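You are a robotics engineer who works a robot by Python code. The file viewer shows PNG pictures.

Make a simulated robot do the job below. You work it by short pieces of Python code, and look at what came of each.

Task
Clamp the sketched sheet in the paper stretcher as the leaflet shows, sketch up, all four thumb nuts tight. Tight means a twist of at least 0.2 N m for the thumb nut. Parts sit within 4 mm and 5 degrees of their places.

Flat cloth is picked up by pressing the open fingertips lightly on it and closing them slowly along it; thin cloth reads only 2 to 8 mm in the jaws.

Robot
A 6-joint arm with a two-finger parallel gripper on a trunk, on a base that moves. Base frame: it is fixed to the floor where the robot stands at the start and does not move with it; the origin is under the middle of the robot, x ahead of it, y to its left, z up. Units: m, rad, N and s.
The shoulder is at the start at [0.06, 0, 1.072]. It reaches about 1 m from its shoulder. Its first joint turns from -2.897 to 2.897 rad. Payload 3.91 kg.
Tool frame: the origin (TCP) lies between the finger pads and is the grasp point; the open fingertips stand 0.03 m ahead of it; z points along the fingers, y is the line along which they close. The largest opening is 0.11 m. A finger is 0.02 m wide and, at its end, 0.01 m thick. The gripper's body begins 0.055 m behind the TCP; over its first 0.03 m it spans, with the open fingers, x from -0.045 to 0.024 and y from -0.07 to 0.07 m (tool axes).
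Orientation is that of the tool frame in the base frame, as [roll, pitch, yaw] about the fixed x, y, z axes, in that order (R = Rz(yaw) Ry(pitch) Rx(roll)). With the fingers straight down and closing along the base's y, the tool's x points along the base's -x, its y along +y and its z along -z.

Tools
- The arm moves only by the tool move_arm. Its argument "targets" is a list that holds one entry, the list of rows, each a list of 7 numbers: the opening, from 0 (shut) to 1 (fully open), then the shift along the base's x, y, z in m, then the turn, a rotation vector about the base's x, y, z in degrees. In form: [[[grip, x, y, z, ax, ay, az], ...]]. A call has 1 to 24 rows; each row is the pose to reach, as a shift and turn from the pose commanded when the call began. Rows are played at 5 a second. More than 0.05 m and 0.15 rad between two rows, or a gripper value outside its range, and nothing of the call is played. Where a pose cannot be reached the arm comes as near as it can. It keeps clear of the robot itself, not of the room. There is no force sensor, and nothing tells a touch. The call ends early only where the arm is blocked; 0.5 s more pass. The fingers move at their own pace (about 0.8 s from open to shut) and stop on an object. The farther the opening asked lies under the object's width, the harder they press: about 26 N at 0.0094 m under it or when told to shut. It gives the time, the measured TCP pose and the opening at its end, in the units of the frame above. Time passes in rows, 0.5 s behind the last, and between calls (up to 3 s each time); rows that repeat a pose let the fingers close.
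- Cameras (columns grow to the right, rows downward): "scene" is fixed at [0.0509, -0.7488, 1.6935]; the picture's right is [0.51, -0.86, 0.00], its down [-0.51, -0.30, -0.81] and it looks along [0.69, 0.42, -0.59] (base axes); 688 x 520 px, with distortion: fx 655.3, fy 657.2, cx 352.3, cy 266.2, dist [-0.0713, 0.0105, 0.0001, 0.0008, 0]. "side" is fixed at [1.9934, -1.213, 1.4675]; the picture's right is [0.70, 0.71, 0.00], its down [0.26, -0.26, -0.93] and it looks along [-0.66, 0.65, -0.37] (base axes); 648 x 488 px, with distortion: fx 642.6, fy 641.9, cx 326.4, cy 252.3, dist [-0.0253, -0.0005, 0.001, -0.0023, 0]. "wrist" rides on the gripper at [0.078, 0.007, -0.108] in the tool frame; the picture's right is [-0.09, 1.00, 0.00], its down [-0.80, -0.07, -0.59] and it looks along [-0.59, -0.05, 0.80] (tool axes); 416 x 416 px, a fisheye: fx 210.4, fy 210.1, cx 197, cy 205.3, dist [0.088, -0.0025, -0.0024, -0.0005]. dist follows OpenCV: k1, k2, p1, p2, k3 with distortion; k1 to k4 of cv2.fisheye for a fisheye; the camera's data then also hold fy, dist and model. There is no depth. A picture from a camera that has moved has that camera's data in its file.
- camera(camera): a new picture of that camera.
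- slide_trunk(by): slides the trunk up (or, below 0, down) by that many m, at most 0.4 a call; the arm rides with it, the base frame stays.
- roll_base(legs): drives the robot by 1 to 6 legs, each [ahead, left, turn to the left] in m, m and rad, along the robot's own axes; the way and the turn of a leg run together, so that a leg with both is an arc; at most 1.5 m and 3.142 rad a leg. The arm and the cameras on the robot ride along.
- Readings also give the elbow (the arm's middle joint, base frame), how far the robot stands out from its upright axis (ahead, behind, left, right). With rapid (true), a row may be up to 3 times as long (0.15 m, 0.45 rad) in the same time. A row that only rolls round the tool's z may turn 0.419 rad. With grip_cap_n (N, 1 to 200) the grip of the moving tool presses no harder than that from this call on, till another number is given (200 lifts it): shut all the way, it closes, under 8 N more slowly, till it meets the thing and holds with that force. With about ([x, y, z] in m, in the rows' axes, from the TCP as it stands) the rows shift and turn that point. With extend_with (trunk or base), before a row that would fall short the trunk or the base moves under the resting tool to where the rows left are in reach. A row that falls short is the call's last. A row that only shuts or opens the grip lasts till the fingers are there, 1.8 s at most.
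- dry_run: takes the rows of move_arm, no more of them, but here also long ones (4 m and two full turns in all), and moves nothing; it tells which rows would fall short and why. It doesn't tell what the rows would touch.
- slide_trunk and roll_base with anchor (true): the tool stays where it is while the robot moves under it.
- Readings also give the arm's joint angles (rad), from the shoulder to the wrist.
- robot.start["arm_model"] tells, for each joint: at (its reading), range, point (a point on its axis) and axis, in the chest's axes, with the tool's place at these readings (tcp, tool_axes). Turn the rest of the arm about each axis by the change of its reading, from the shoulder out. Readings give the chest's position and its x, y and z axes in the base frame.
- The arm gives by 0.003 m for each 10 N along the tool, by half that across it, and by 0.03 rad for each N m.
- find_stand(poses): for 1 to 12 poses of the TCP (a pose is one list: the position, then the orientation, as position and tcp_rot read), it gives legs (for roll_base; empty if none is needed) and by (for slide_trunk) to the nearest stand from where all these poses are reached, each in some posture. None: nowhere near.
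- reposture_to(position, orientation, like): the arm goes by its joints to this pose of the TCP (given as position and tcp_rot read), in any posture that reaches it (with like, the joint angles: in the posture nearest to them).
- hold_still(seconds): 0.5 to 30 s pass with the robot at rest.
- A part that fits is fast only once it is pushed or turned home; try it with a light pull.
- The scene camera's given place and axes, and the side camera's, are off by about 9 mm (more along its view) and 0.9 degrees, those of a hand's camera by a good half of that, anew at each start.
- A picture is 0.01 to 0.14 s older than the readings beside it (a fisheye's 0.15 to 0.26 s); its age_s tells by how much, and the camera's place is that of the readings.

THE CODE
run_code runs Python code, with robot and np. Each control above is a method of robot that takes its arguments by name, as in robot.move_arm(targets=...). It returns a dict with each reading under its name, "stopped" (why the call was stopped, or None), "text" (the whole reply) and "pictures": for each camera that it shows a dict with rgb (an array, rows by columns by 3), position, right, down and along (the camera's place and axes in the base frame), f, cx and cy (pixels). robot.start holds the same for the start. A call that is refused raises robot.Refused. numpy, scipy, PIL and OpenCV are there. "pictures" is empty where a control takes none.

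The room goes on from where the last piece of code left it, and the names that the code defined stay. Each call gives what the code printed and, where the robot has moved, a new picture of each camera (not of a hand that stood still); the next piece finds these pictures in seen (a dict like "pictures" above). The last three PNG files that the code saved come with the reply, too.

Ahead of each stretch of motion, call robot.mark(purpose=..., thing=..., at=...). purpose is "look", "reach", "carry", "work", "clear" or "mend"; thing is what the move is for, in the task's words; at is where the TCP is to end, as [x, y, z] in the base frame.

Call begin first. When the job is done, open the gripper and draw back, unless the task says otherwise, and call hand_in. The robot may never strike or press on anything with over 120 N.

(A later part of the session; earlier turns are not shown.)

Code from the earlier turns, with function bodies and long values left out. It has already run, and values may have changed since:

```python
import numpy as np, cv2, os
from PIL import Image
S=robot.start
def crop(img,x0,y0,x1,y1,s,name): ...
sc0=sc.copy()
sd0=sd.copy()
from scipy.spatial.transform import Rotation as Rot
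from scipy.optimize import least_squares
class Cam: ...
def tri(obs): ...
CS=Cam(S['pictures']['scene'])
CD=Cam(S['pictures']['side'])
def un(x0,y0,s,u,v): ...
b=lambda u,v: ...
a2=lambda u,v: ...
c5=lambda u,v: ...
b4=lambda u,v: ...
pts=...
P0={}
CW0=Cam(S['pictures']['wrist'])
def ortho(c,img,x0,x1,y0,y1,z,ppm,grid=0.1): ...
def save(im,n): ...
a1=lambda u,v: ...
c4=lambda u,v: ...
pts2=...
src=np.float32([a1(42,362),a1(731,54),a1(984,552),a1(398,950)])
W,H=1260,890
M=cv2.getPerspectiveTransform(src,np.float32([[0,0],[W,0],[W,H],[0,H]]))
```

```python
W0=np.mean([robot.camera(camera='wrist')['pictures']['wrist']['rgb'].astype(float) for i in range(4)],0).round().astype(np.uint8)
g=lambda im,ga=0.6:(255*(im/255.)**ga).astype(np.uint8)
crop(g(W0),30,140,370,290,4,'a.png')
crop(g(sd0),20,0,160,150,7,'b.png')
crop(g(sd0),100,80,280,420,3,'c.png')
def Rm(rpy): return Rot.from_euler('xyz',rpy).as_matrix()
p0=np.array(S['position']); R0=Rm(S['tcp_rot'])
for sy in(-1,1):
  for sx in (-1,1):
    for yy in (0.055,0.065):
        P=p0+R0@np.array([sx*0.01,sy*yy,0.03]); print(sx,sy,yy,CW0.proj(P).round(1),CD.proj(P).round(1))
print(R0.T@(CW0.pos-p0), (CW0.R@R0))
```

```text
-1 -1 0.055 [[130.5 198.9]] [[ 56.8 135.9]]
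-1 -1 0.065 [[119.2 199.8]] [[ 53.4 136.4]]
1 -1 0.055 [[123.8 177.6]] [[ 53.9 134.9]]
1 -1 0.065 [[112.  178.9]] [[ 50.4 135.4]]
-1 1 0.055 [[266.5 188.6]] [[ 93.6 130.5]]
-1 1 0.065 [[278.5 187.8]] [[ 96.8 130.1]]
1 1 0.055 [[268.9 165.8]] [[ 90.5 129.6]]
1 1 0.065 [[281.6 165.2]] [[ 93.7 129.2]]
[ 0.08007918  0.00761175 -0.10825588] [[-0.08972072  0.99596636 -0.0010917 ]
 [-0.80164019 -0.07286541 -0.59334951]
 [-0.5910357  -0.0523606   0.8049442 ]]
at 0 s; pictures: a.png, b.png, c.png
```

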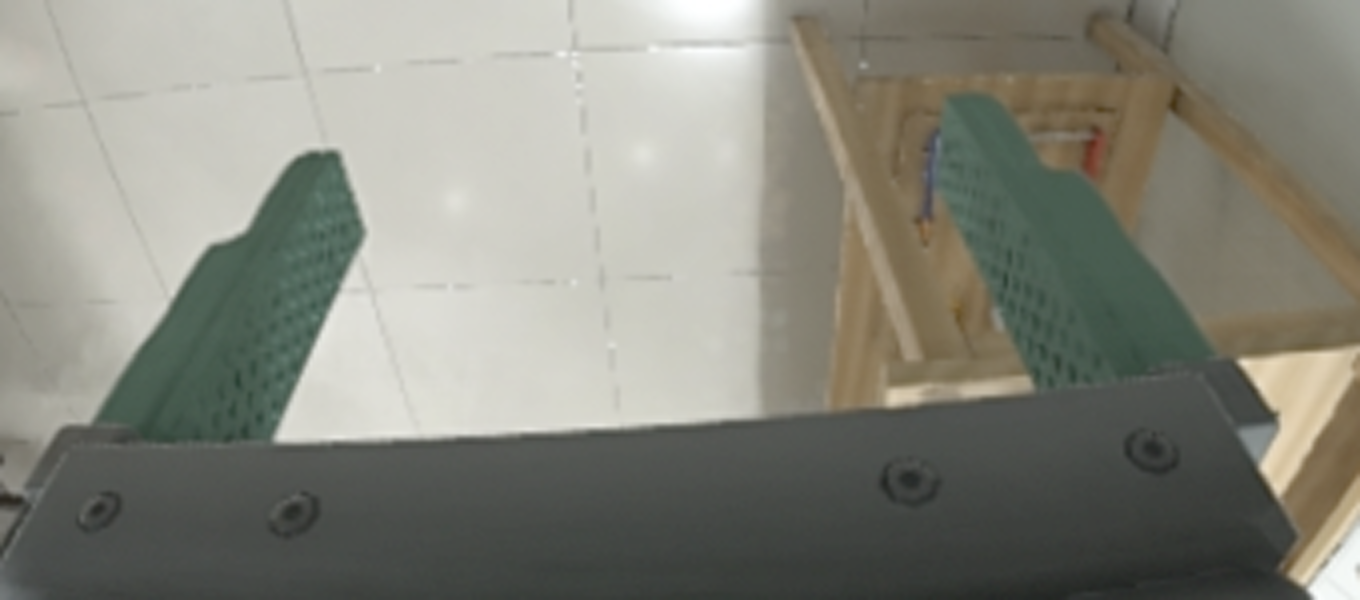

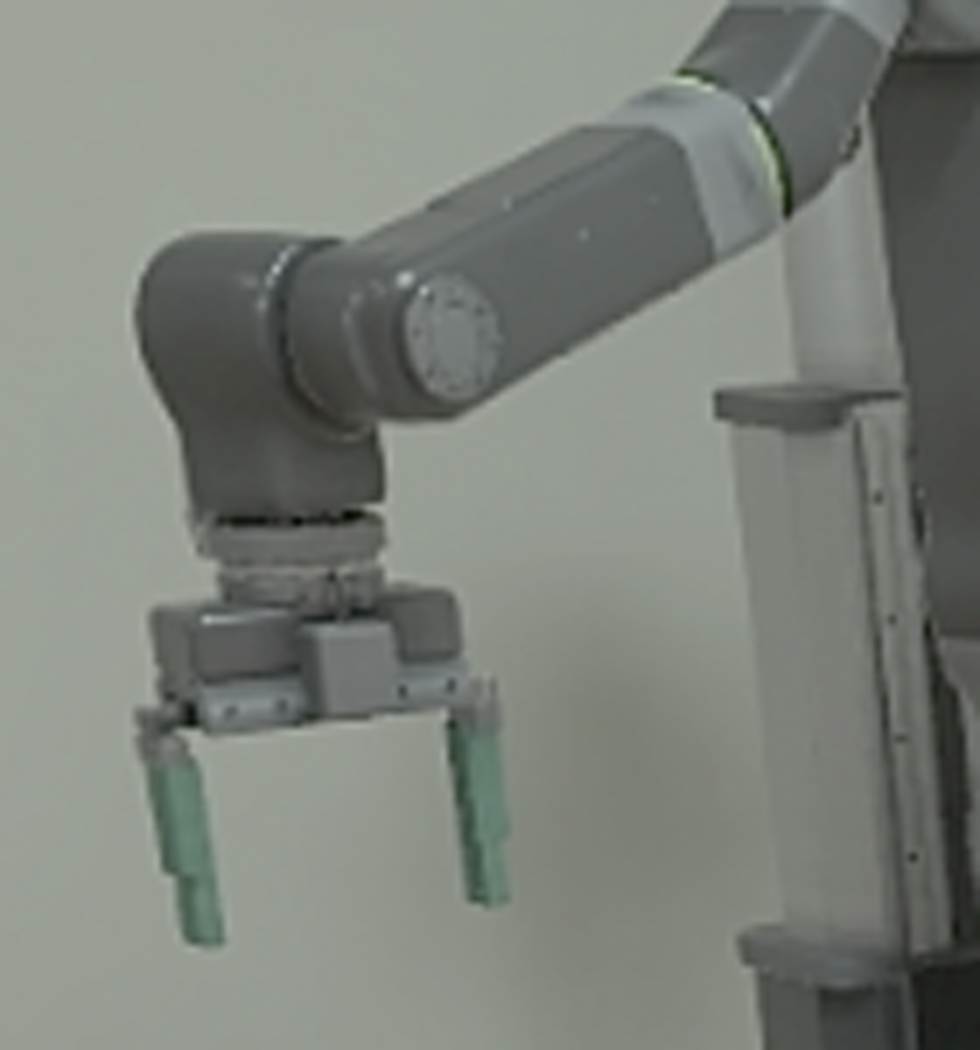

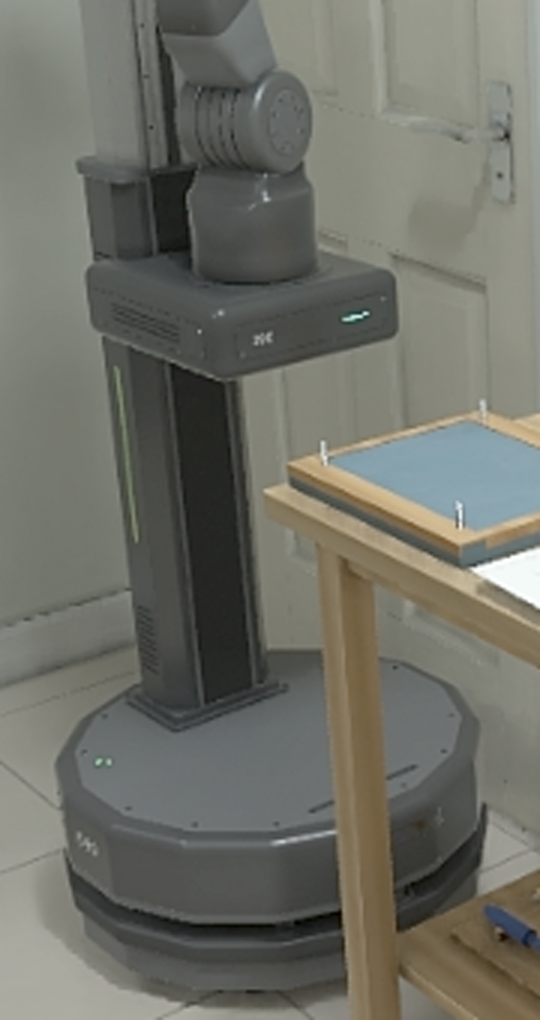

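```python
AM=S['arm_model']; q_at=np.array(AM['at']); q_rng=np.array(AM['range']); JP=np.array(AM['point']); JA=np.array(AM['axis'])
T_at=np.eye(4); T_at[:3,:3]=np.array(AM['tool_axes']).T; T_at[:3,3]=AM['tcp']
IDX=[0,1,3,4,5,6]
def fk(q,pts=False):
    T=np.eye(4); out=[]
    for i in range(7):
        out.append(T[:3,:3]@JP[i]+T[:3,3])
        if i==2: continue
        a=JA[i]/np.linalg.norm(JA[i]); R=Rot.from_rotvec(a*(q[i]-q_at[i])).as_matrix()
        E=np.eye(4); E[:3,:3]=R; E[:3,3]=JP[i]-R@JP[i]; T=T@E
    return (T@T_at,np.array(out)) if pts else T@T_at
def chestT(x,y,h,z=1.0723):
    T=np.eye(4); T[:3,:3]=Rot.from_euler('z',h).as_matrix(); T[:3,3]=[x,y,z]; return T
def ik(C,p,R,q0):
    def f(v):
        q=np.zeros(7); q[IDX]=v; T=C@fk(q)
        return np.r_[T[:3,3]-p,0.3*Rot.from_matrix(T[:3,:3]@R.T).as_rotvec()]
    r=least_squares(f,np.clip(np.array(q0)[IDX],q_rng[IDX,0]+1e-3,q_rng[IDX,1]-1e-3),bounds=(q_rng[IDX,0],q_rng[IDX,1]))
    q=np.zeros(7); q[IDX]=r.x; return q,np.linalg.norm(r.fun)
def Rz(d): return Rot.from_euler('z',d,degrees=True).as_matrix()
def Rx(d): return Rot.from_euler('x',d,degrees=True).as_matrix()
def Ry(d): return Rot.from_euler('y',d,degrees=True).as_matrix()
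def Rdown(camdir):  # fingers down, tool x (camera side) pointing at azimuth camdir (deg)
    return Rz(camdir)@np.diag([1.,-1,-1])
def Rhor(yaw,pitch,side):  # fingers along +y turned by yaw, pitched down; side=+1 camera at +x
    z=np.array([0,1.,0]); x=np.array([side,0,0.]); return Rz(yaw)@Rx(-pitch)@np.c_[x,np.cross(z,x),z]
for st in [(0.87,-0.87),(0.8,-0.85)]:
  C=chestT(*st,np.pi/2)
  for side in (1,-1):
    for nm,p,R in [('pre',[0.945,-0.40,0.845],Rhor(-4.8,0,side)),('pick',[0.948,-0.337,0.845],Rhor(-4.8,0,side)),('place',[0.66,-0.278,0.875],Rhor(-2,7,side)),('rel',[0.66,-0.285,0.895],Rhor(-2,45,side))]:
        q,e=ik(C,np.array(p),R,[0,0.5,0,2.2,0,-1.2,side*1.5]); print(st,side,nm,q.round(2),round(e,4))
C=chestT(0.87,-0.67,np.pi/2)
for nm,p,R in [('teal1',[0.707,0.028,0.86],Rdown(0)),('teal2',[1.5,-0.26,0.86],Rdown(185)),('teal2b',[1.5,-0.26,0.86],Rdown(5)),('fL',[0.56,-0.083,0.9],Rdown(-90)),('nR',[0.767,-0.273,0.9],Rdown(-90)),('nutD',[1.35,-0.139,0.86],Rdown(-90)),('nutA',[0.917,0.04,0.86],Rdown(-90))]:
    q,e=ik(C,np.array(p),R,[0,0.5,0,1.5,0,1.2,0]); print(nm,q.round(2),round(e,4))
r=robot.find_stand(poses=[[0.948,-0.337,0.845]+list(Rot.from_matrix(Rhor(-4.8,0,1)).as_euler('xyz'))]); print(r['text'])
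```

```text
(0.87, -0.87) 1 pre [-0.04  1.51  0.    2.09  0.15 -2.01 -1.5 ] 0.0116
(0.87, -0.87) 1 pick [-0.01  1.44  0.    1.97  0.1  -1.85 -1.54] 0.0
(0.87, -0.87) 1 place [-0.7   1.21  0.    1.66  0.78 -1.25 -1.76] 0.0
(0.87, -0.87) 1 rel [-0.52  0.86  0.    1.58  1.54 -0.38 -2.7 ] 0.0
(0.87, -0.87) -1 pre [-0.04  1.51  0.    2.09  0.15 -2.01  1.64] 0.0116
(0.87, -0.87) -1 pick [-0.01  1.44  0.    1.97  0.1  -1.85  1.6 ] 0.0
(0.87, -0.87) -1 place [-0.7   1.21  0.    1.66  0.78 -1.25  1.38] 0.0
(0.87, -0.87) -1 rel [-0.52  0.86  0.    1.58  1.54 -0.38  0.44] 0.0
(0.8, -0.85) 1 pre [ 0.35  1.49  0.    2.14 -0.3  -2.01 -1.71] 0.0143
(0.8, -0.85) 1 pick [ 0.26  1.44  0.    2.01 -0.18 -1.88 -1.62] 0.0
(0.8, -0.85) 1 place [-0.6   1.22  0.    1.81  0.64 -1.36 -1.64] 0.0
(0.8, -0.85) 1 rel [-0.44  0.82  0.    1.74  1.17 -0.36 -2.37] 0.0
(0.8, -0.85) -1 pre [ 0.35  1.49  0.    2.14 -0.3  -2.01  1.43] 0.0143
(0.8, -0.85) -1 pick [ 0.26  1.44  0.    2.01 -0.18 -1.88  1.52] 0.0
(0.8, -0.85) -1 place [-0.6   1.22  0.    1.81  0.64 -1.36  1.51] 0.0
(0.8, -0.85) -1 rel [-0.44  0.82  0.    1.74  1.17 -0.36  0.77] 0.0
teal1 [-0.35  1.15  0.    0.96  0.    1.03 -1.22] 0.0
teal2 [0.97 1.29 0.   0.64 0.   1.21 0.51] 0.0
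teal2b [ 0.97  1.29  0.    0.64  0.    1.21 -2.63] 0.0
fL [-0.64  1.    0.    1.16  0.    0.98  0.64] 0.0
nR [-0.48  0.65  0.    2.    0.    0.49  0.48] 0.0
nutD [ 0.7   1.18  0.    0.89  0.    1.07 -0.7 ] 0.0
nutA [-0.03  1.14  0.    0.99  0.    1.01  0.03] 0.0
legs: [[0.3, -0.45, 0.0]]
by: 0.0
at 0 s; pictures: scene, wrist, side
```

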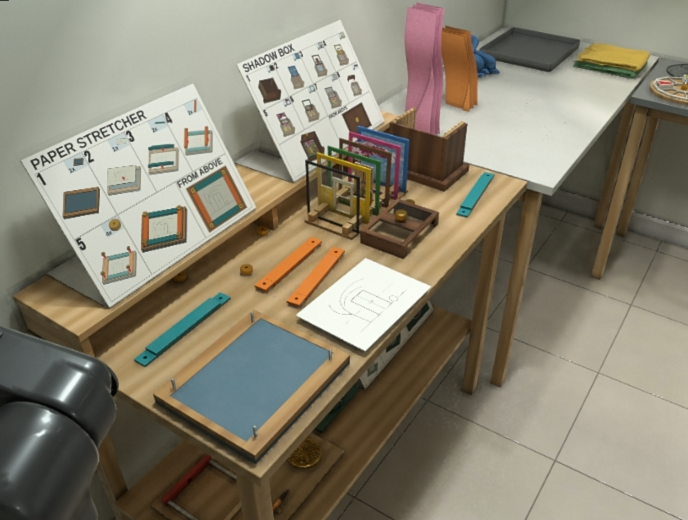

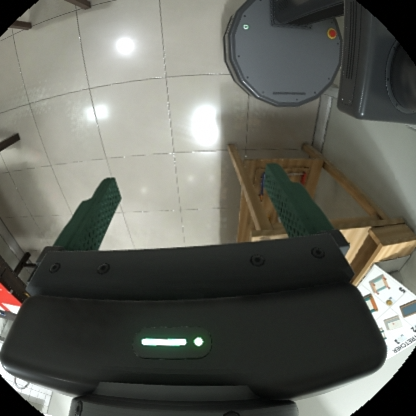

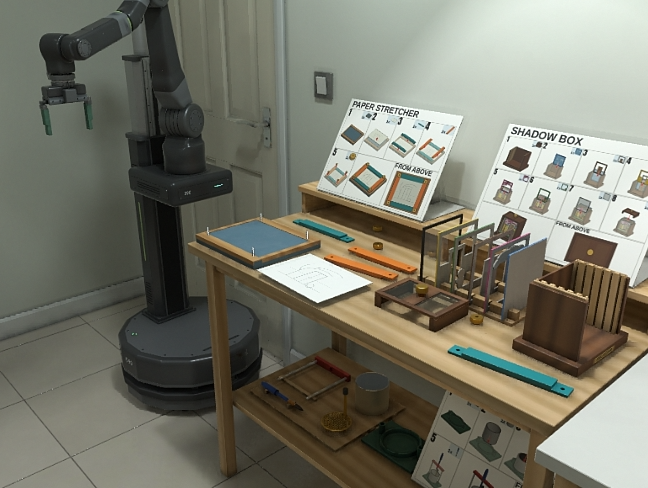

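```python
LOG=[]; PICS=[]
def reading(r):
    return dict(p=np.array(r['position']),R=Rm(r['tcp_rot']),q=np.array(r['joint angles']),g=r['grip_width'],cp=np.array(r['chest position']),cR=np.array(r['chest axes']).T,base=r['robot x, y, heading'],t=r['time'])
last=reading(S)
def snap(tag,n=3,cams=('scene','side','wrist')):
    d=dict(tag=tag,rd=last,cmd=(cmd_p.copy(),cmd_R.copy()))
    for c in cams:
        ps=[robot.camera(camera=c)['pictures'][c] for _ in range(n)]
        cam=Cam(ps[-1]); cam.rgb=np.mean([p['rgb'].astype(float) for p in ps[(1 if c=='wrist' and n>1 else 0):]],0).round().astype(np.uint8); d[c]=cam
    PICS.append(d); return d
cmd_p=last['p'].copy(); cmd_R=last['R'].copy(); cmd_g=1.0
d0=dict(tag='start',rd=last,cmd=(cmd_p.copy(),cmd_R.copy()),scene=CS,side=CD,wrist=CW0); CS.rgb=sc0; CD.rgb=sd0; CW0.rgb=W0; PICS.append(d0)
robot.mark(purpose='reach',thing='sketched sheet',at=[0.948,-0.34,0.845])
r=robot.roll_base(legs=[[-0.156,-1.256,1.571]])
print(r['text']); last=reading(r)
cmd_p=last['p'].copy(); cmd_R=last['R'].copy()
d=snap('stand1')
print(last['R'].T@(d['wrist'].pos-last['p']), d['wrist'].R@last['R'])
C=np.eye(4); C[:3,:3]=last['cR']; C[:3,3]=last['cp']; print((C@fk(last['q'])).round(4))
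```

```text
time: 6.2
position: [1.1355, -0.7546, 1.1347]
tcp_rot: [3.139, 0.002, -1.584]
grip_width: 0.11
joint angles: [1.21, 0.377, 0.0, 1.482, 0.0, 1.285, -1.21]
elbow: [0.7996, -0.8035, 1.4922]
trunk travel left (down, up): [-0.487, 0.053]
robot x, y, heading: [0.6945, -0.9033, 1.557]
stands out: [0.28, 0.28, 0.28, 0.509]
chest position: [0.6958, -0.9044, 1.0731]
chest axes: [[0.0148, 0.9999, 0.0003], [-0.9999, 0.0148, 0.0019], [0.0019, -0.0003, 1.0]]
cut short: leg 1
[ 0.07537229  0.00678806 -0.11013374] [[-8.84743793e-02  9.96078395e-01  3.39563329e-04]
 [-8.02437622e-01 -7.10727022e-02 -5.92488426e-01]
 [-5.90140786e-01 -5.26925241e-02  8.05578891e-01]]
[[-1.4700e-02 -9.9990e-01 -2.8000e-03  1.1335e+00]
 [-9.9990e-01  1.4700e-02 -5.0000e-04 -7.5550e-01]
 [ 6.0000e-04  2.8000e-03 -1.0000e+00  1.1360e+00]
 [ 0.0000e+00  0.0000e+00  0.0000e+00  1.0000e+00]]
at 6 s; pictures: scene, wrist, side
```

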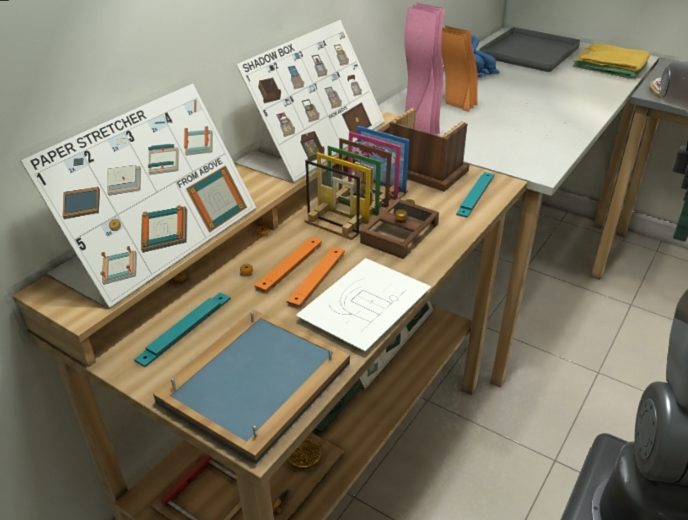

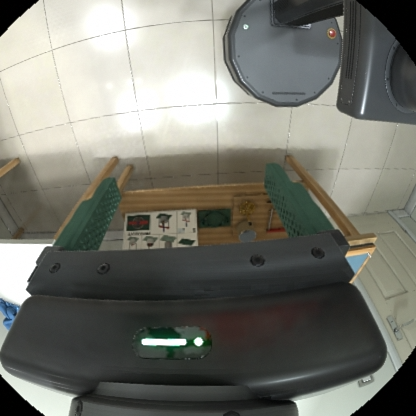

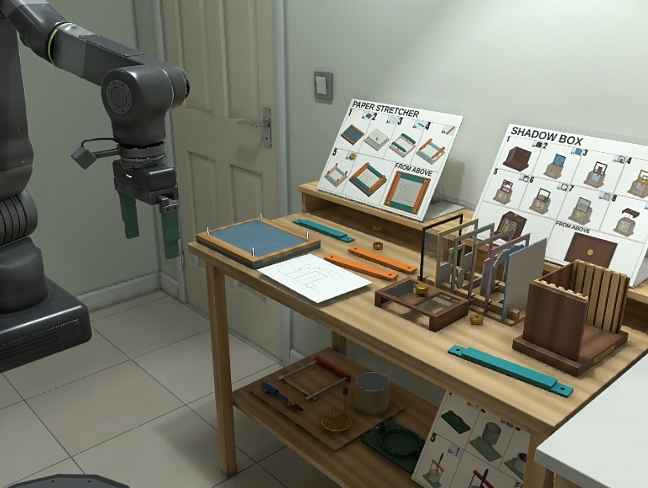

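```python
from scipy.interpolate import CubicSpline, PchipInterpolator
from scipy.spatial.transform import Slerp
def chest_now():
    C=np.eye(4); u,_,vt=np.linalg.svd(last['cR']); C[:3,:3]=u@vt; C[:3,3]=last['cp']; return C
def rv(R): return Rot.from_matrix(R).as_rotvec()
def to_rows(poses):
    return [[float(g)]+[float(v) for v in (p-cmd_p)]+[float(v) for v in np.degrees(rv(R@cmd_R.T))] for p,R,g in poses]
def resample(dense,vmax=0.042,wmax=0.135,nmin=1,ease=True):
    # dense: list of (p,R,g), starting at the present pose
    s=[0]
    for a,b_ in zip(dense[:-1],dense[1:]):
        s.append(s[-1]+max(np.linalg.norm(b_[0]-a[0])/vmax,np.linalg.norm(rv(b_[1]@a[1].T))/wmax,1e-6))
    s=np.array(s); L=s[-1]
    n=max(nmin,int(np.ceil(L+(1 if ease and L>1.5 else 0))))
    w=np.ones(n)
    if ease and n>2: w[0]=w[-1]=0.5
    t=np.cumsum(w)/w.sum()*L; t[-1]=L
    P=np.array([d[0] for d in dense]); G=np.array([d[2] for d in dense]); sl=Slerp(s,Rot.from_matrix(np.array([d[1] for d in dense])))
    return [(np.array([np.interp(x,s,P[:,k]) for k in range(3)]),sl(x).as_matrix(),float(np.interp(x,s,G))) for x in t]
def line(p,R=None,g=None,start=None,n=20):
    a=start or (cmd_p,cmd_R,cmd_g); R=a[1] if R is None else R; g=a[2] if g is None else g
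    w=rv(R@a[1].T)
    return [(a[0]+(np.array(p)-a[0])*t,Rot.from_rotvec(w*t).as_matrix()@a[1],g) for t in np.linspace(0,1,n)]
def jpath(qs,g=None,n=80,end=None):
    C=chest_now(); qs=np.array(qs); u=np.r_[0,np.cumsum(np.abs(np.diff(qs,axis=0)).max(1))]; f=PchipInterpolator(u/u[-1],qs)
    Ts=[C@fk(f(t)) for t in np.linspace(0,1,n)]
    dp0=cmd_p-Ts[0][:3,3]; dr0=rv(cmd_R@Ts[0][:3,:3].T)
    dp1,dr1=(dp0,dr0) if end is None else (end[0]-Ts[-1][:3,3],rv(end[1]@Ts[-1][:3,:3].T))
    return [(T[:3,3]+dp0*(1-t)+dp1*t,Rot.from_rotvec(dr0*(1-t)+dr1*t).as_matrix()@T[:3,:3],cmd_g if g is None else g) for T,t in zip(Ts,np.linspace(0,1,n))]
def dry(poses):
    r=robot.dry_run(targets=[to_rows(poses)]); print(r['text']); return r
def play(poses,quiet=False,**kw):
    global cmd_p,cmd_R,cmd_g,last
    k=int(np.ceil(len(poses)/24)); m=int(np.ceil(len(poses)/k))
    for i in range(0,len(poses),m):
        ch=poses[i:i+m]
        r=robot.move_arm(targets=[to_rows(ch)],**kw)
        cmd_p,cmd_R,cmd_g=ch[-1][0].copy(),ch[-1][1].copy(),ch[-1][2]
        last=reading(r); LOG.append((cmd_p.copy(),cmd_R.copy(),last))
        extra=[l for l in r['text'].split('\n') if not l.split(':')[0] in ('time','position','tcp_rot','grip_width','joint angles','elbow','trunk travel left (down, up)','robot x, y, heading','stands out','chest position','chest axes')]
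        if not quiet or r['stopped']:
            print('t',last['t'],'cmd',cmd_p.round(4),'err mm',((last['p']-cmd_p)*1e3).round(1),'rot mrad',(rv(last['R']@cmd_R.T)*1e3).round(0),'g',last['g'],'q',last['q'],'trunk',r['trunk travel left (down, up)'],r['stopped'],extra)
        if r['stopped']: raise RuntimeError('stopped: '+r['text'])
    return r
# average of the three readings as the commanded pose
cam_t=np.array([0.078,0.007,-0.108])
cmd_p=(last['p']*2+(PICS[-1]['wrist'].pos-last['R']@cam_t)+(C@fk(last['q']))[:3,3])/4; cmd_p[2]=1.135
cmd_R=Rdown(np.degrees(1.557)-180); PICS[-1]['cmd']=(cmd_p.copy(),cmd_R.copy()); print(cmd_p,rv(last['R']@cmd_R.T))
C=chest_now()
p_pre=np.array([0.942,-0.42,0.852]); R_pre=Rhor(-4.8,0,1)
q_pre,e=ik(C,p_pre,R_pre,[0.5,1.3,0,1.8,-0.5,-1.7,-1.5]); print(q_pre.round(2),e)
q1=np.array([0.42,0.52,0,1.50,0.0,0.62,-0.95]); q2=np.array([0.48,0.85,0,1.6,-0.05,-0.45,-1.3])
for q in (q1,q2):
    T=C@fk(q); print(T[:3,3].round(3),'z',T[:3,2].round(2),'x',T[:3,0].round(2))
    Rc=np.array([[-0.0891,0.996,0],[-0.802,-0.072,-0.593],[-0.5906,-0.0525,0.8053]])
    cw=Cam(dict(S['pictures']['wrist'])); cw.pos=T[:3,3]+T[:3,:3]@cam_t; cw.R=Rc@T[:3,:3].T
    print({k:cw.proj(P0[k])[0].round(0).tolist() for k in ['stud_nL_top','stud_fL_top','stud_nR_top','stud_fR_top','sheet_nL','sheet_nR','sheet_fR','teal1_hL','nutB']})
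path=resample(jpath([last['q'],q1,q2,q_pre],end=(p_pre,R_pre)))
print(len(path))
for p,R,g_ in path: print(p.round(3),R[:,2].round(2))
```

```text
[ 1.13506624 -0.75416176  1.135     ] [0.00203482 0.00256542 0.00059525]
[ 0.62  1.39  0.    1.99 -0.56 -1.78 -1.7 ] 1.5587232947810594e-09
[ 0.995 -0.353  1.09 ] z [ 0.2   0.44 -0.88] x [ 0.52 -0.81 -0.28]
{'stud_nL_top': [391.0, 241.0], 'stud_fL_top': [328.0, 260.0], 'stud_nR_top': [337.0, 191.0], 'stud_fR_top': [273.0, 226.0], 'sheet_nL': [328.0, 149.0], 'sheet_nR': [210.0, 58.0], 'sheet_fR': [173.0, 130.0], 'teal1_hL': [293.0, 253.0], 'nutB': [220.0, 235.0]}
[ 1.067 -0.283  1.002] z [ 0.41  0.81 -0.42] x [ 0.82 -0.53 -0.21]
{'stud_nL_top': [372.0, 402.0], 'stud_fL_top': [317.0, 353.0], 'stud_nR_top': [374.0, 349.0], 'stud_fR_top': [298.0, 298.0], 'sheet_nL': [411.0, 317.0], 'sheet_nR': [394.0, 103.0], 'sheet_fR': [272.0, 137.0], 'teal1_hL': [299.0, 315.0], 'nutB': [251.0, 246.0]}
24
[ 1.135 -0.734  1.133] [ 0.02  0.01 -1.  ]
[ 1.133 -0.692  1.13 ] [ 0.05  0.03 -1.  ]
[ 1.127 -0.652  1.127] [ 0.08  0.05 -1.  ]
[ 1.118 -0.611  1.123] [ 0.1   0.08 -0.99]
[ 1.105 -0.572  1.12 ] [ 0.13  0.11 -0.99]
[ 1.09  -0.534  1.116] [ 0.14  0.15 -0.98]
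[ 1.072 -0.497  1.112] [ 0.16  0.19 -0.97]
[ 1.052 -0.461  1.108] [ 0.17  0.23 -0.96]
[ 1.03  -0.426  1.104] [ 0.17  0.28 -0.94]
[ 1.008 -0.391  1.098] [ 0.18  0.34 -0.92]
[ 0.996 -0.354  1.09 ] [ 0.2   0.43 -0.88]
[ 1.01  -0.328  1.078] [ 0.25  0.53 -0.81]
[ 1.025 -0.308  1.064] [ 0.3   0.61 -0.73]
[ 1.039 -0.295  1.049] [ 0.34  0.68 -0.65]
[ 1.052 -0.286  1.033] [ 0.37  0.73 -0.57]
[ 1.062 -0.282  1.015] [ 0.4   0.78 -0.48]
[ 1.069 -0.284  0.994] [ 0.42  0.82 -0.38]
[ 1.069 -0.293  0.969] [ 0.41  0.86 -0.29]
[ 1.058 -0.309  0.94 ] [ 0.38  0.9  -0.22]
[ 1.037 -0.33   0.911] [ 0.31  0.94 -0.16]
[ 1.012 -0.353  0.888] [ 0.24  0.96 -0.11]
[ 0.984 -0.378  0.869] [ 0.17  0.98 -0.07]
[ 0.956 -0.406  0.856] [ 0.11  0.99 -0.02]
[ 0.942 -0.42   0.852] [ 0.08  1.   -0.  ]
at 6 s; pictures: none, as the robot has not moved
```

```python
def Rplane(C,p,tilt,roll):
    # fingers in the arm's vertical plane, tilted outward by tilt deg from straight down; roll = J7 in deg
    sh=(C@np.r_[JP[1],1])[:3]; az=np.degrees(np.arctan2(p[1]-sh[1],p[0]-sh[0]))
    return Rz(az)@Ry(-tilt)@Rdown(180)@Rz(roll)
pL1=np.array([0.90,-0.40,1.03]); RL1=Rplane(C,pL1,22,-35)
pL2=np.array([0.925,-0.41,0.93]); RL2=Rplane(C,pL2,68,-75)
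p_pre=np.array([0.942,-0.405,0.853])
qL1,e1=ik(C,pL1,RL1,q1); qL2,e2=ik(C,pL2,RL2,[0.48,1.0,0,1.8,0,-0.8,-1.3]); q_pre,e=ik(C,p_pre,R_pre,q_pre)
print(qL1.round(2),qL2.round(2),q_pre.round(2),e1,e2,e)
def simcam(p,R):
    cw=Cam(dict(S['pictures']['wrist'])); cw.pos=p+R@cam_t; cw.R=Rc@R.T; return cw
for p,R in ((pL1,RL1),(pL2,RL2),(p_pre,R_pre)):
    cw=simcam(p,R)
    print({k:cw.proj(P0[k])[0].round(0).tolist() for k in ['stud_nL_top','stud_fL_top','stud_nR_top','stud_fR_top','sheet_nL','sheet_nR','sheet_fR','teal1_hL','nutB']})
pathA=resample(jpath([last['q'],qL1],end=(pL1,RL1)))
print(len(pathA),[p.round(2).tolist() for p,_,_ in pathA])
dry(pathA)
```

```text
[ 0.26  0.48  0.    1.77 -0.12  0.52 -0.36] [ 0.26  0.92  0.    2.09  0.23 -1.06 -1.34] [ 0.59  1.38  0.    1.96 -0.53 -1.75 -1.67] 3.871563888461467e-11 6.039176738985961e-10 2.384307508696963e-13
{'stud_nL_top': [389.0, 212.0], 'stud_fL_top': [334.0, 251.0], 'stud_nR_top': [293.0, 185.0], 'stud_fR_top': [256.0, 236.0], 'sheet_nL': [262.0, 146.0], 'sheet_nR': [113.0, 113.0], 'sheet_fR': [125.0, 180.0], 'teal1_hL': [299.0, 251.0], 'nutB': [221.0, 255.0]}
{'stud_nL_top': [301.0, 358.0], 'stud_fL_top': [261.0, 311.0], 'stud_nR_top': [266.0, 277.0], 'stud_fR_top': [227.0, 246.0], 'sheet_nL': [282.0, 235.0], 'sheet_nR': [195.0, 53.0], 'sheet_fR': [177.0, 104.0], 'teal1_hL': [251.0, 277.0], 'nutB': [209.0, 213.0]}
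{'stud_nL_top': [202.0, 315.0], 'stud_fL_top': [201.0, 258.0], 'stud_nR_top': [194.0, 255.0], 'stud_fR_top': [194.0, 196.0], 'sheet_nL': [213.0, 240.0], 'sheet_nR': [196.0, 17.0], 'sheet_fR': [195.0, 41.0], 'teal1_hL': [212.0, 223.0], 'nutB': [204.0, 147.0]}
12 [[1.13, -0.73, 1.13], [1.13, -0.69, 1.12], [1.12, -0.66, 1.11], [1.1, -0.62, 1.09], [1.09, -0.58, 1.08], [1.07, -0.55, 1.07], [1.04, -0.51, 1.07], [1.02, -0.48, 1.06], [0.99, -0.46, 1.05], [0.95, -0.43, 1.04], [0.92, -0.41, 1.03], [0.9, -0.4, 1.03]]
every row is in reach
at 6 s; pictures: scene, wrist, side
```

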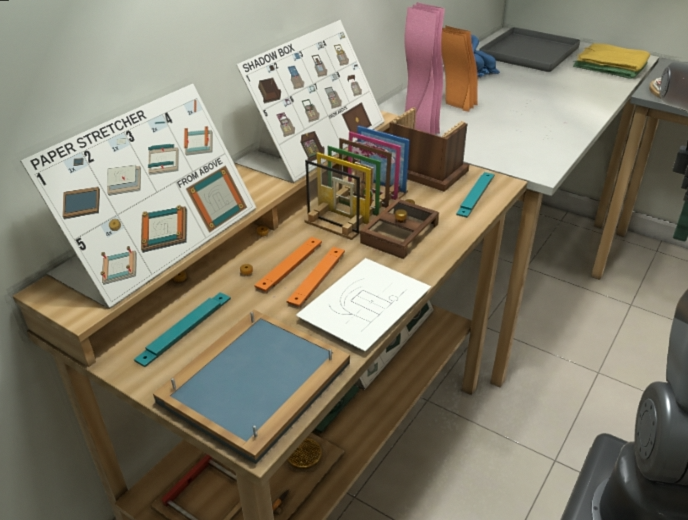

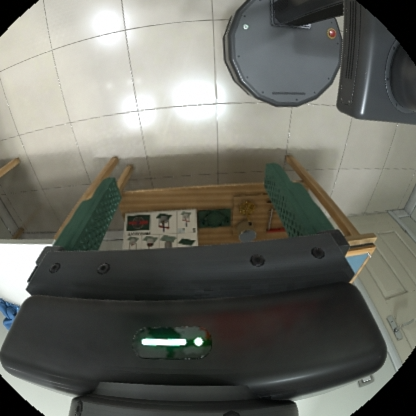

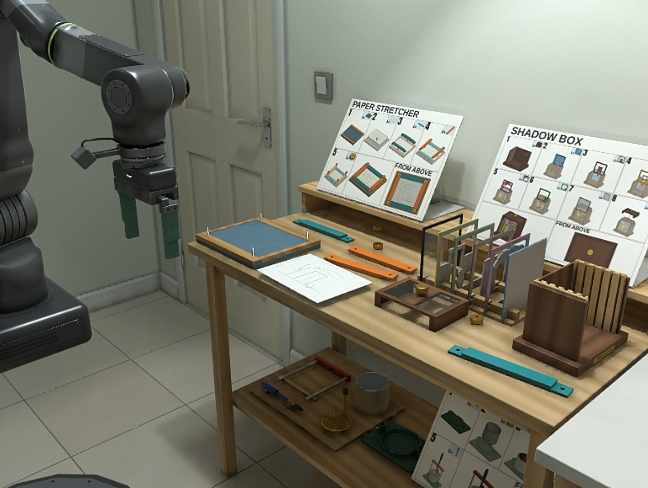

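```python
def ik_plane(C,p,tilt,j7,q0):
    def f(v):
        q=np.array([v[0],v[1],0,v[2],0,v[3],j7]); T=C@fk(q)
        return np.r_[T[:3,3]-p,0.3*(np.pi-(v[1]+v[2]+v[3])-np.radians(tilt))]
    r=least_squares(f,np.array(q0)[[0,1,3,5]]); v=r.x; q=np.array([v[0],v[1],0,v[2],0,v[3],j7]); return q,(C@fk(q))[:3,:3]
def smin(q):
    T=fk(q); J=[]
    for i in IDX:
        d=np.zeros(7); d[i]=1e-5; T2=fk(q+d); J.append(np.r_[(T2[:3,3]-T[:3,3])/1e-5,0.3*rv(T2[:3,:3]@T[:3,:3].T)/1e-5])
    return np.linalg.svd(np.array(J))[1][-1]*np.sign(np.linalg.det(np.array(J)))
qL1,RL1=ik_plane(C,pL1,24,-0.45,qL1); qL2,RL2=ik_plane(C,pL2,66,-1.25,qL2)
print(qL1.round(2),qL2.round(2))
f=PchipInterpolator([0,1,2],[qL1,qL2,q_pre])
for t in np.linspace(0,2,11): print(round(t,1),f(t).round(2),(C@fk(f(t)))[:3,3].round(3),round(smin(f(t)),3))
pathA=resample(jpath([last['q'],qL1],end=(pL1,RL1)))
robot.mark(purpose='reach',thing='sketched sheet',at=[0.948,-0.34,0.845])
play(pathA); d=snap('L1')
crop(d['wrist'].rgb,40,20,416,300,3,'a.png')
```

```text
[ 0.28  0.47  0.    1.77  0.    0.48 -0.45] [ 0.34  0.91  0.    2.12  0.   -1.04 -1.25]
0.0 [ 0.28  0.47  0.    1.77  0.    0.48 -0.45] [ 0.9  -0.4   1.03] 0.07
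0.2 [ 0.29  0.55  0.    1.88  0.    0.11 -0.64] [ 0.904 -0.392  0.989] 0.016
0.4 [ 0.29  0.64  0.    1.98  0.   -0.24 -0.82] [ 0.908 -0.394  0.962] -0.034
0.6 [ 0.31  0.73  0.    2.05  0.   -0.55 -0.98] [ 0.912 -0.4    0.946] -0.074
0.8 [ 0.32  0.82  0.    2.1   0.   -0.82 -1.13] [ 0.917 -0.406  0.937] -0.101
1.0 [ 0.34  0.91  0.    2.12  0.   -1.04 -1.25] [ 0.925 -0.41   0.93 ] -0.115
1.2 [ 0.37  1.    0.    2.12 -0.03 -1.23 -1.36] [ 0.932 -0.411  0.921] -0.124
1.4 [ 0.41  1.09  0.    2.1  -0.11 -1.4  -1.46] [ 0.936 -0.41   0.911] -0.128
1.6 [ 0.46  1.19  0.    2.08 -0.23 -1.55 -1.54] [ 0.938 -0.408  0.897] -0.127
1.8 [ 0.52  1.29  0.    2.03 -0.37 -1.67 -1.62] [ 0.939 -0.407  0.878] -0.125
2.0 [ 0.59  1.38  0.    1.96 -0.53 -1.75 -1.67] [ 0.942 -0.405  0.853] -0.126
t 9.7 cmd [ 0.9  -0.4   1.03] err mm [-1.9 -0.6  0.9] rot mrad [ 1.  0. -1.] g 0.11 q [ 0.279  0.461  0.     1.775 -0.005  0.487 -0.442] trunk [-0.487, 0.053] None ["joints allow a turn about the tool's z of: [3.491, -2.443]"]
at 10 s; pictures: scene, wrist, side, a.png
```

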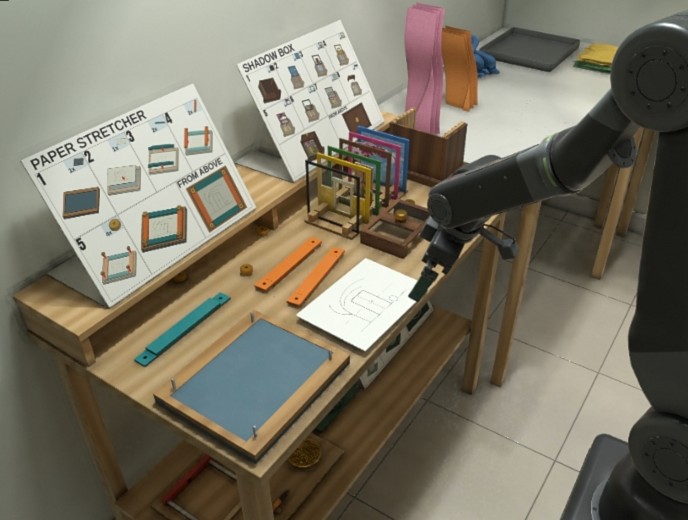

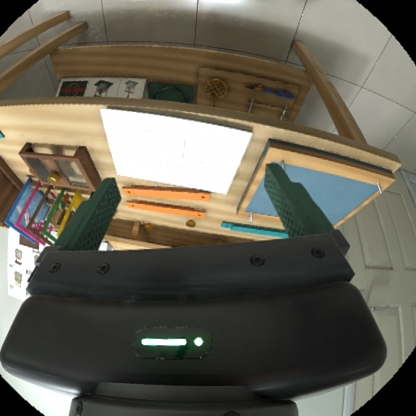

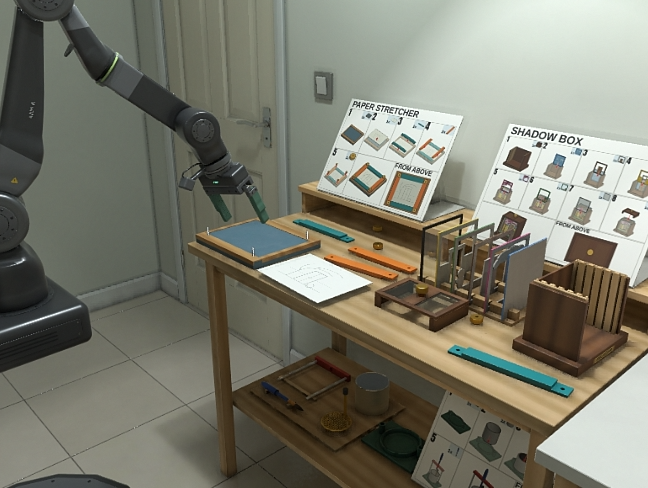

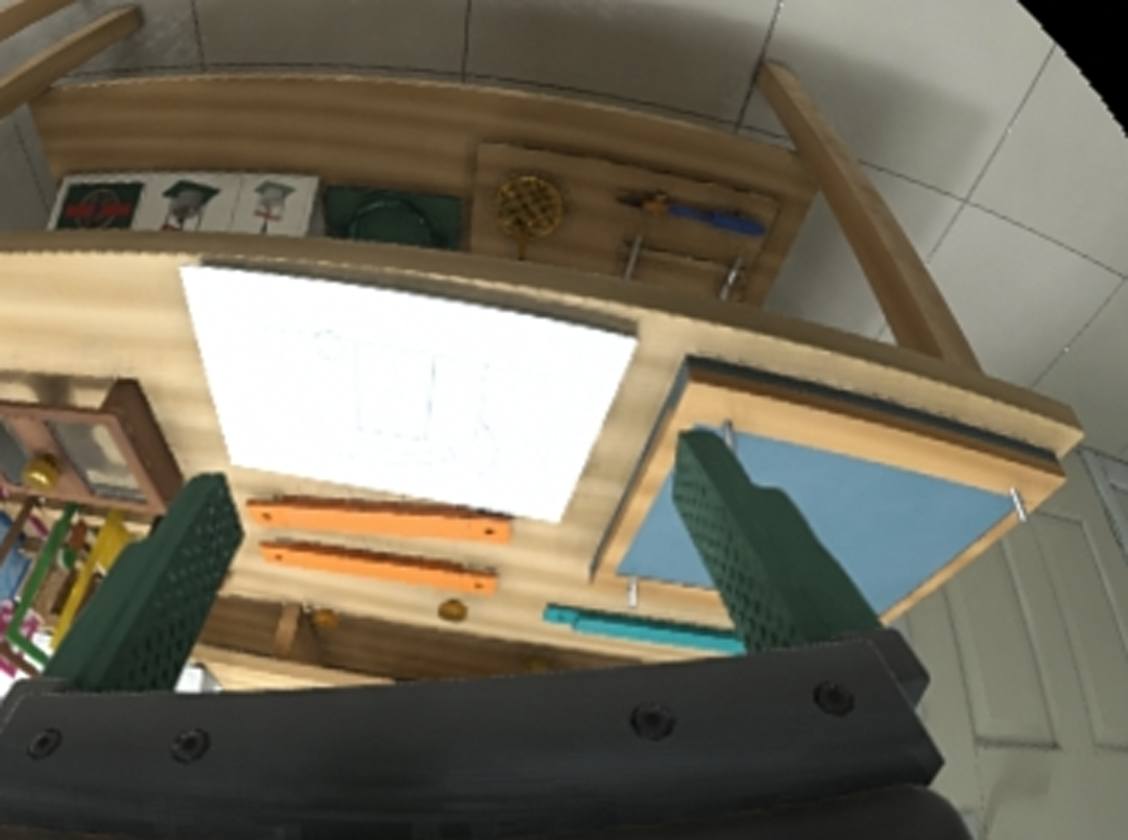

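```python
def mosaic(items,name):
    ims=[]
    for img,x0,y0,w,h,s in items:
        ims.append(cv2.resize(img[y0:y0+h,x0:x0+w],None,fx=s,fy=s,interpolation=cv2.INTER_CUBIC))
    Hh=max(i.shape[0] for i in ims)
    save(np.hstack([np.pad(i,((0,Hh-i.shape[0]),(0,0),(0,0))) for i in ims]),name)
mosaic([(g(PICS[1]['side'].rgb),110,190,80,80,8),(g(PICS[2]['side'].rgb),200,160,80,80,8)],'a.png')
mosaic([(g(PICS[2]['scene'].rgb),390,240,70,80,8),(g(PICS[0]['side'].rgb),30,80,80,80,8)],'b.png')
mosaic([(g(PICS[1]['wrist'].rgb),80,160,50,60,12),(g(PICS[1]['wrist'].rgb),250,150,50,60,12)],'c.png')
for d in PICS:
    p,R=d['cmd']
    print(d['tag'],[ (CD.proj(p+R@np.array([0,sy*0.06,0.03]))[0].round(1),CS.proj(p+R@np.array([0,sy*0.06,0.03]))[0].round(1)) for sy in (-1,1)])
```

```text
start [(array([ 53.6, 135.7]), array([160.5, 684.6])), (array([ 93.7, 129.9]), array([ 63.4, 608.6]))]
stand1 [(array([172.3, 257.5]), array([688.7, 208.1])), (array([133.4, 237.4]), array([677. , 240.4]))]
L1 [(array([268.1, 222.4]), array([437.4, 252.9])), (array([231. , 220.6]), array([414.5, 299.7]))]
at 10 s; pictures: a.png, b.png, c.png
```

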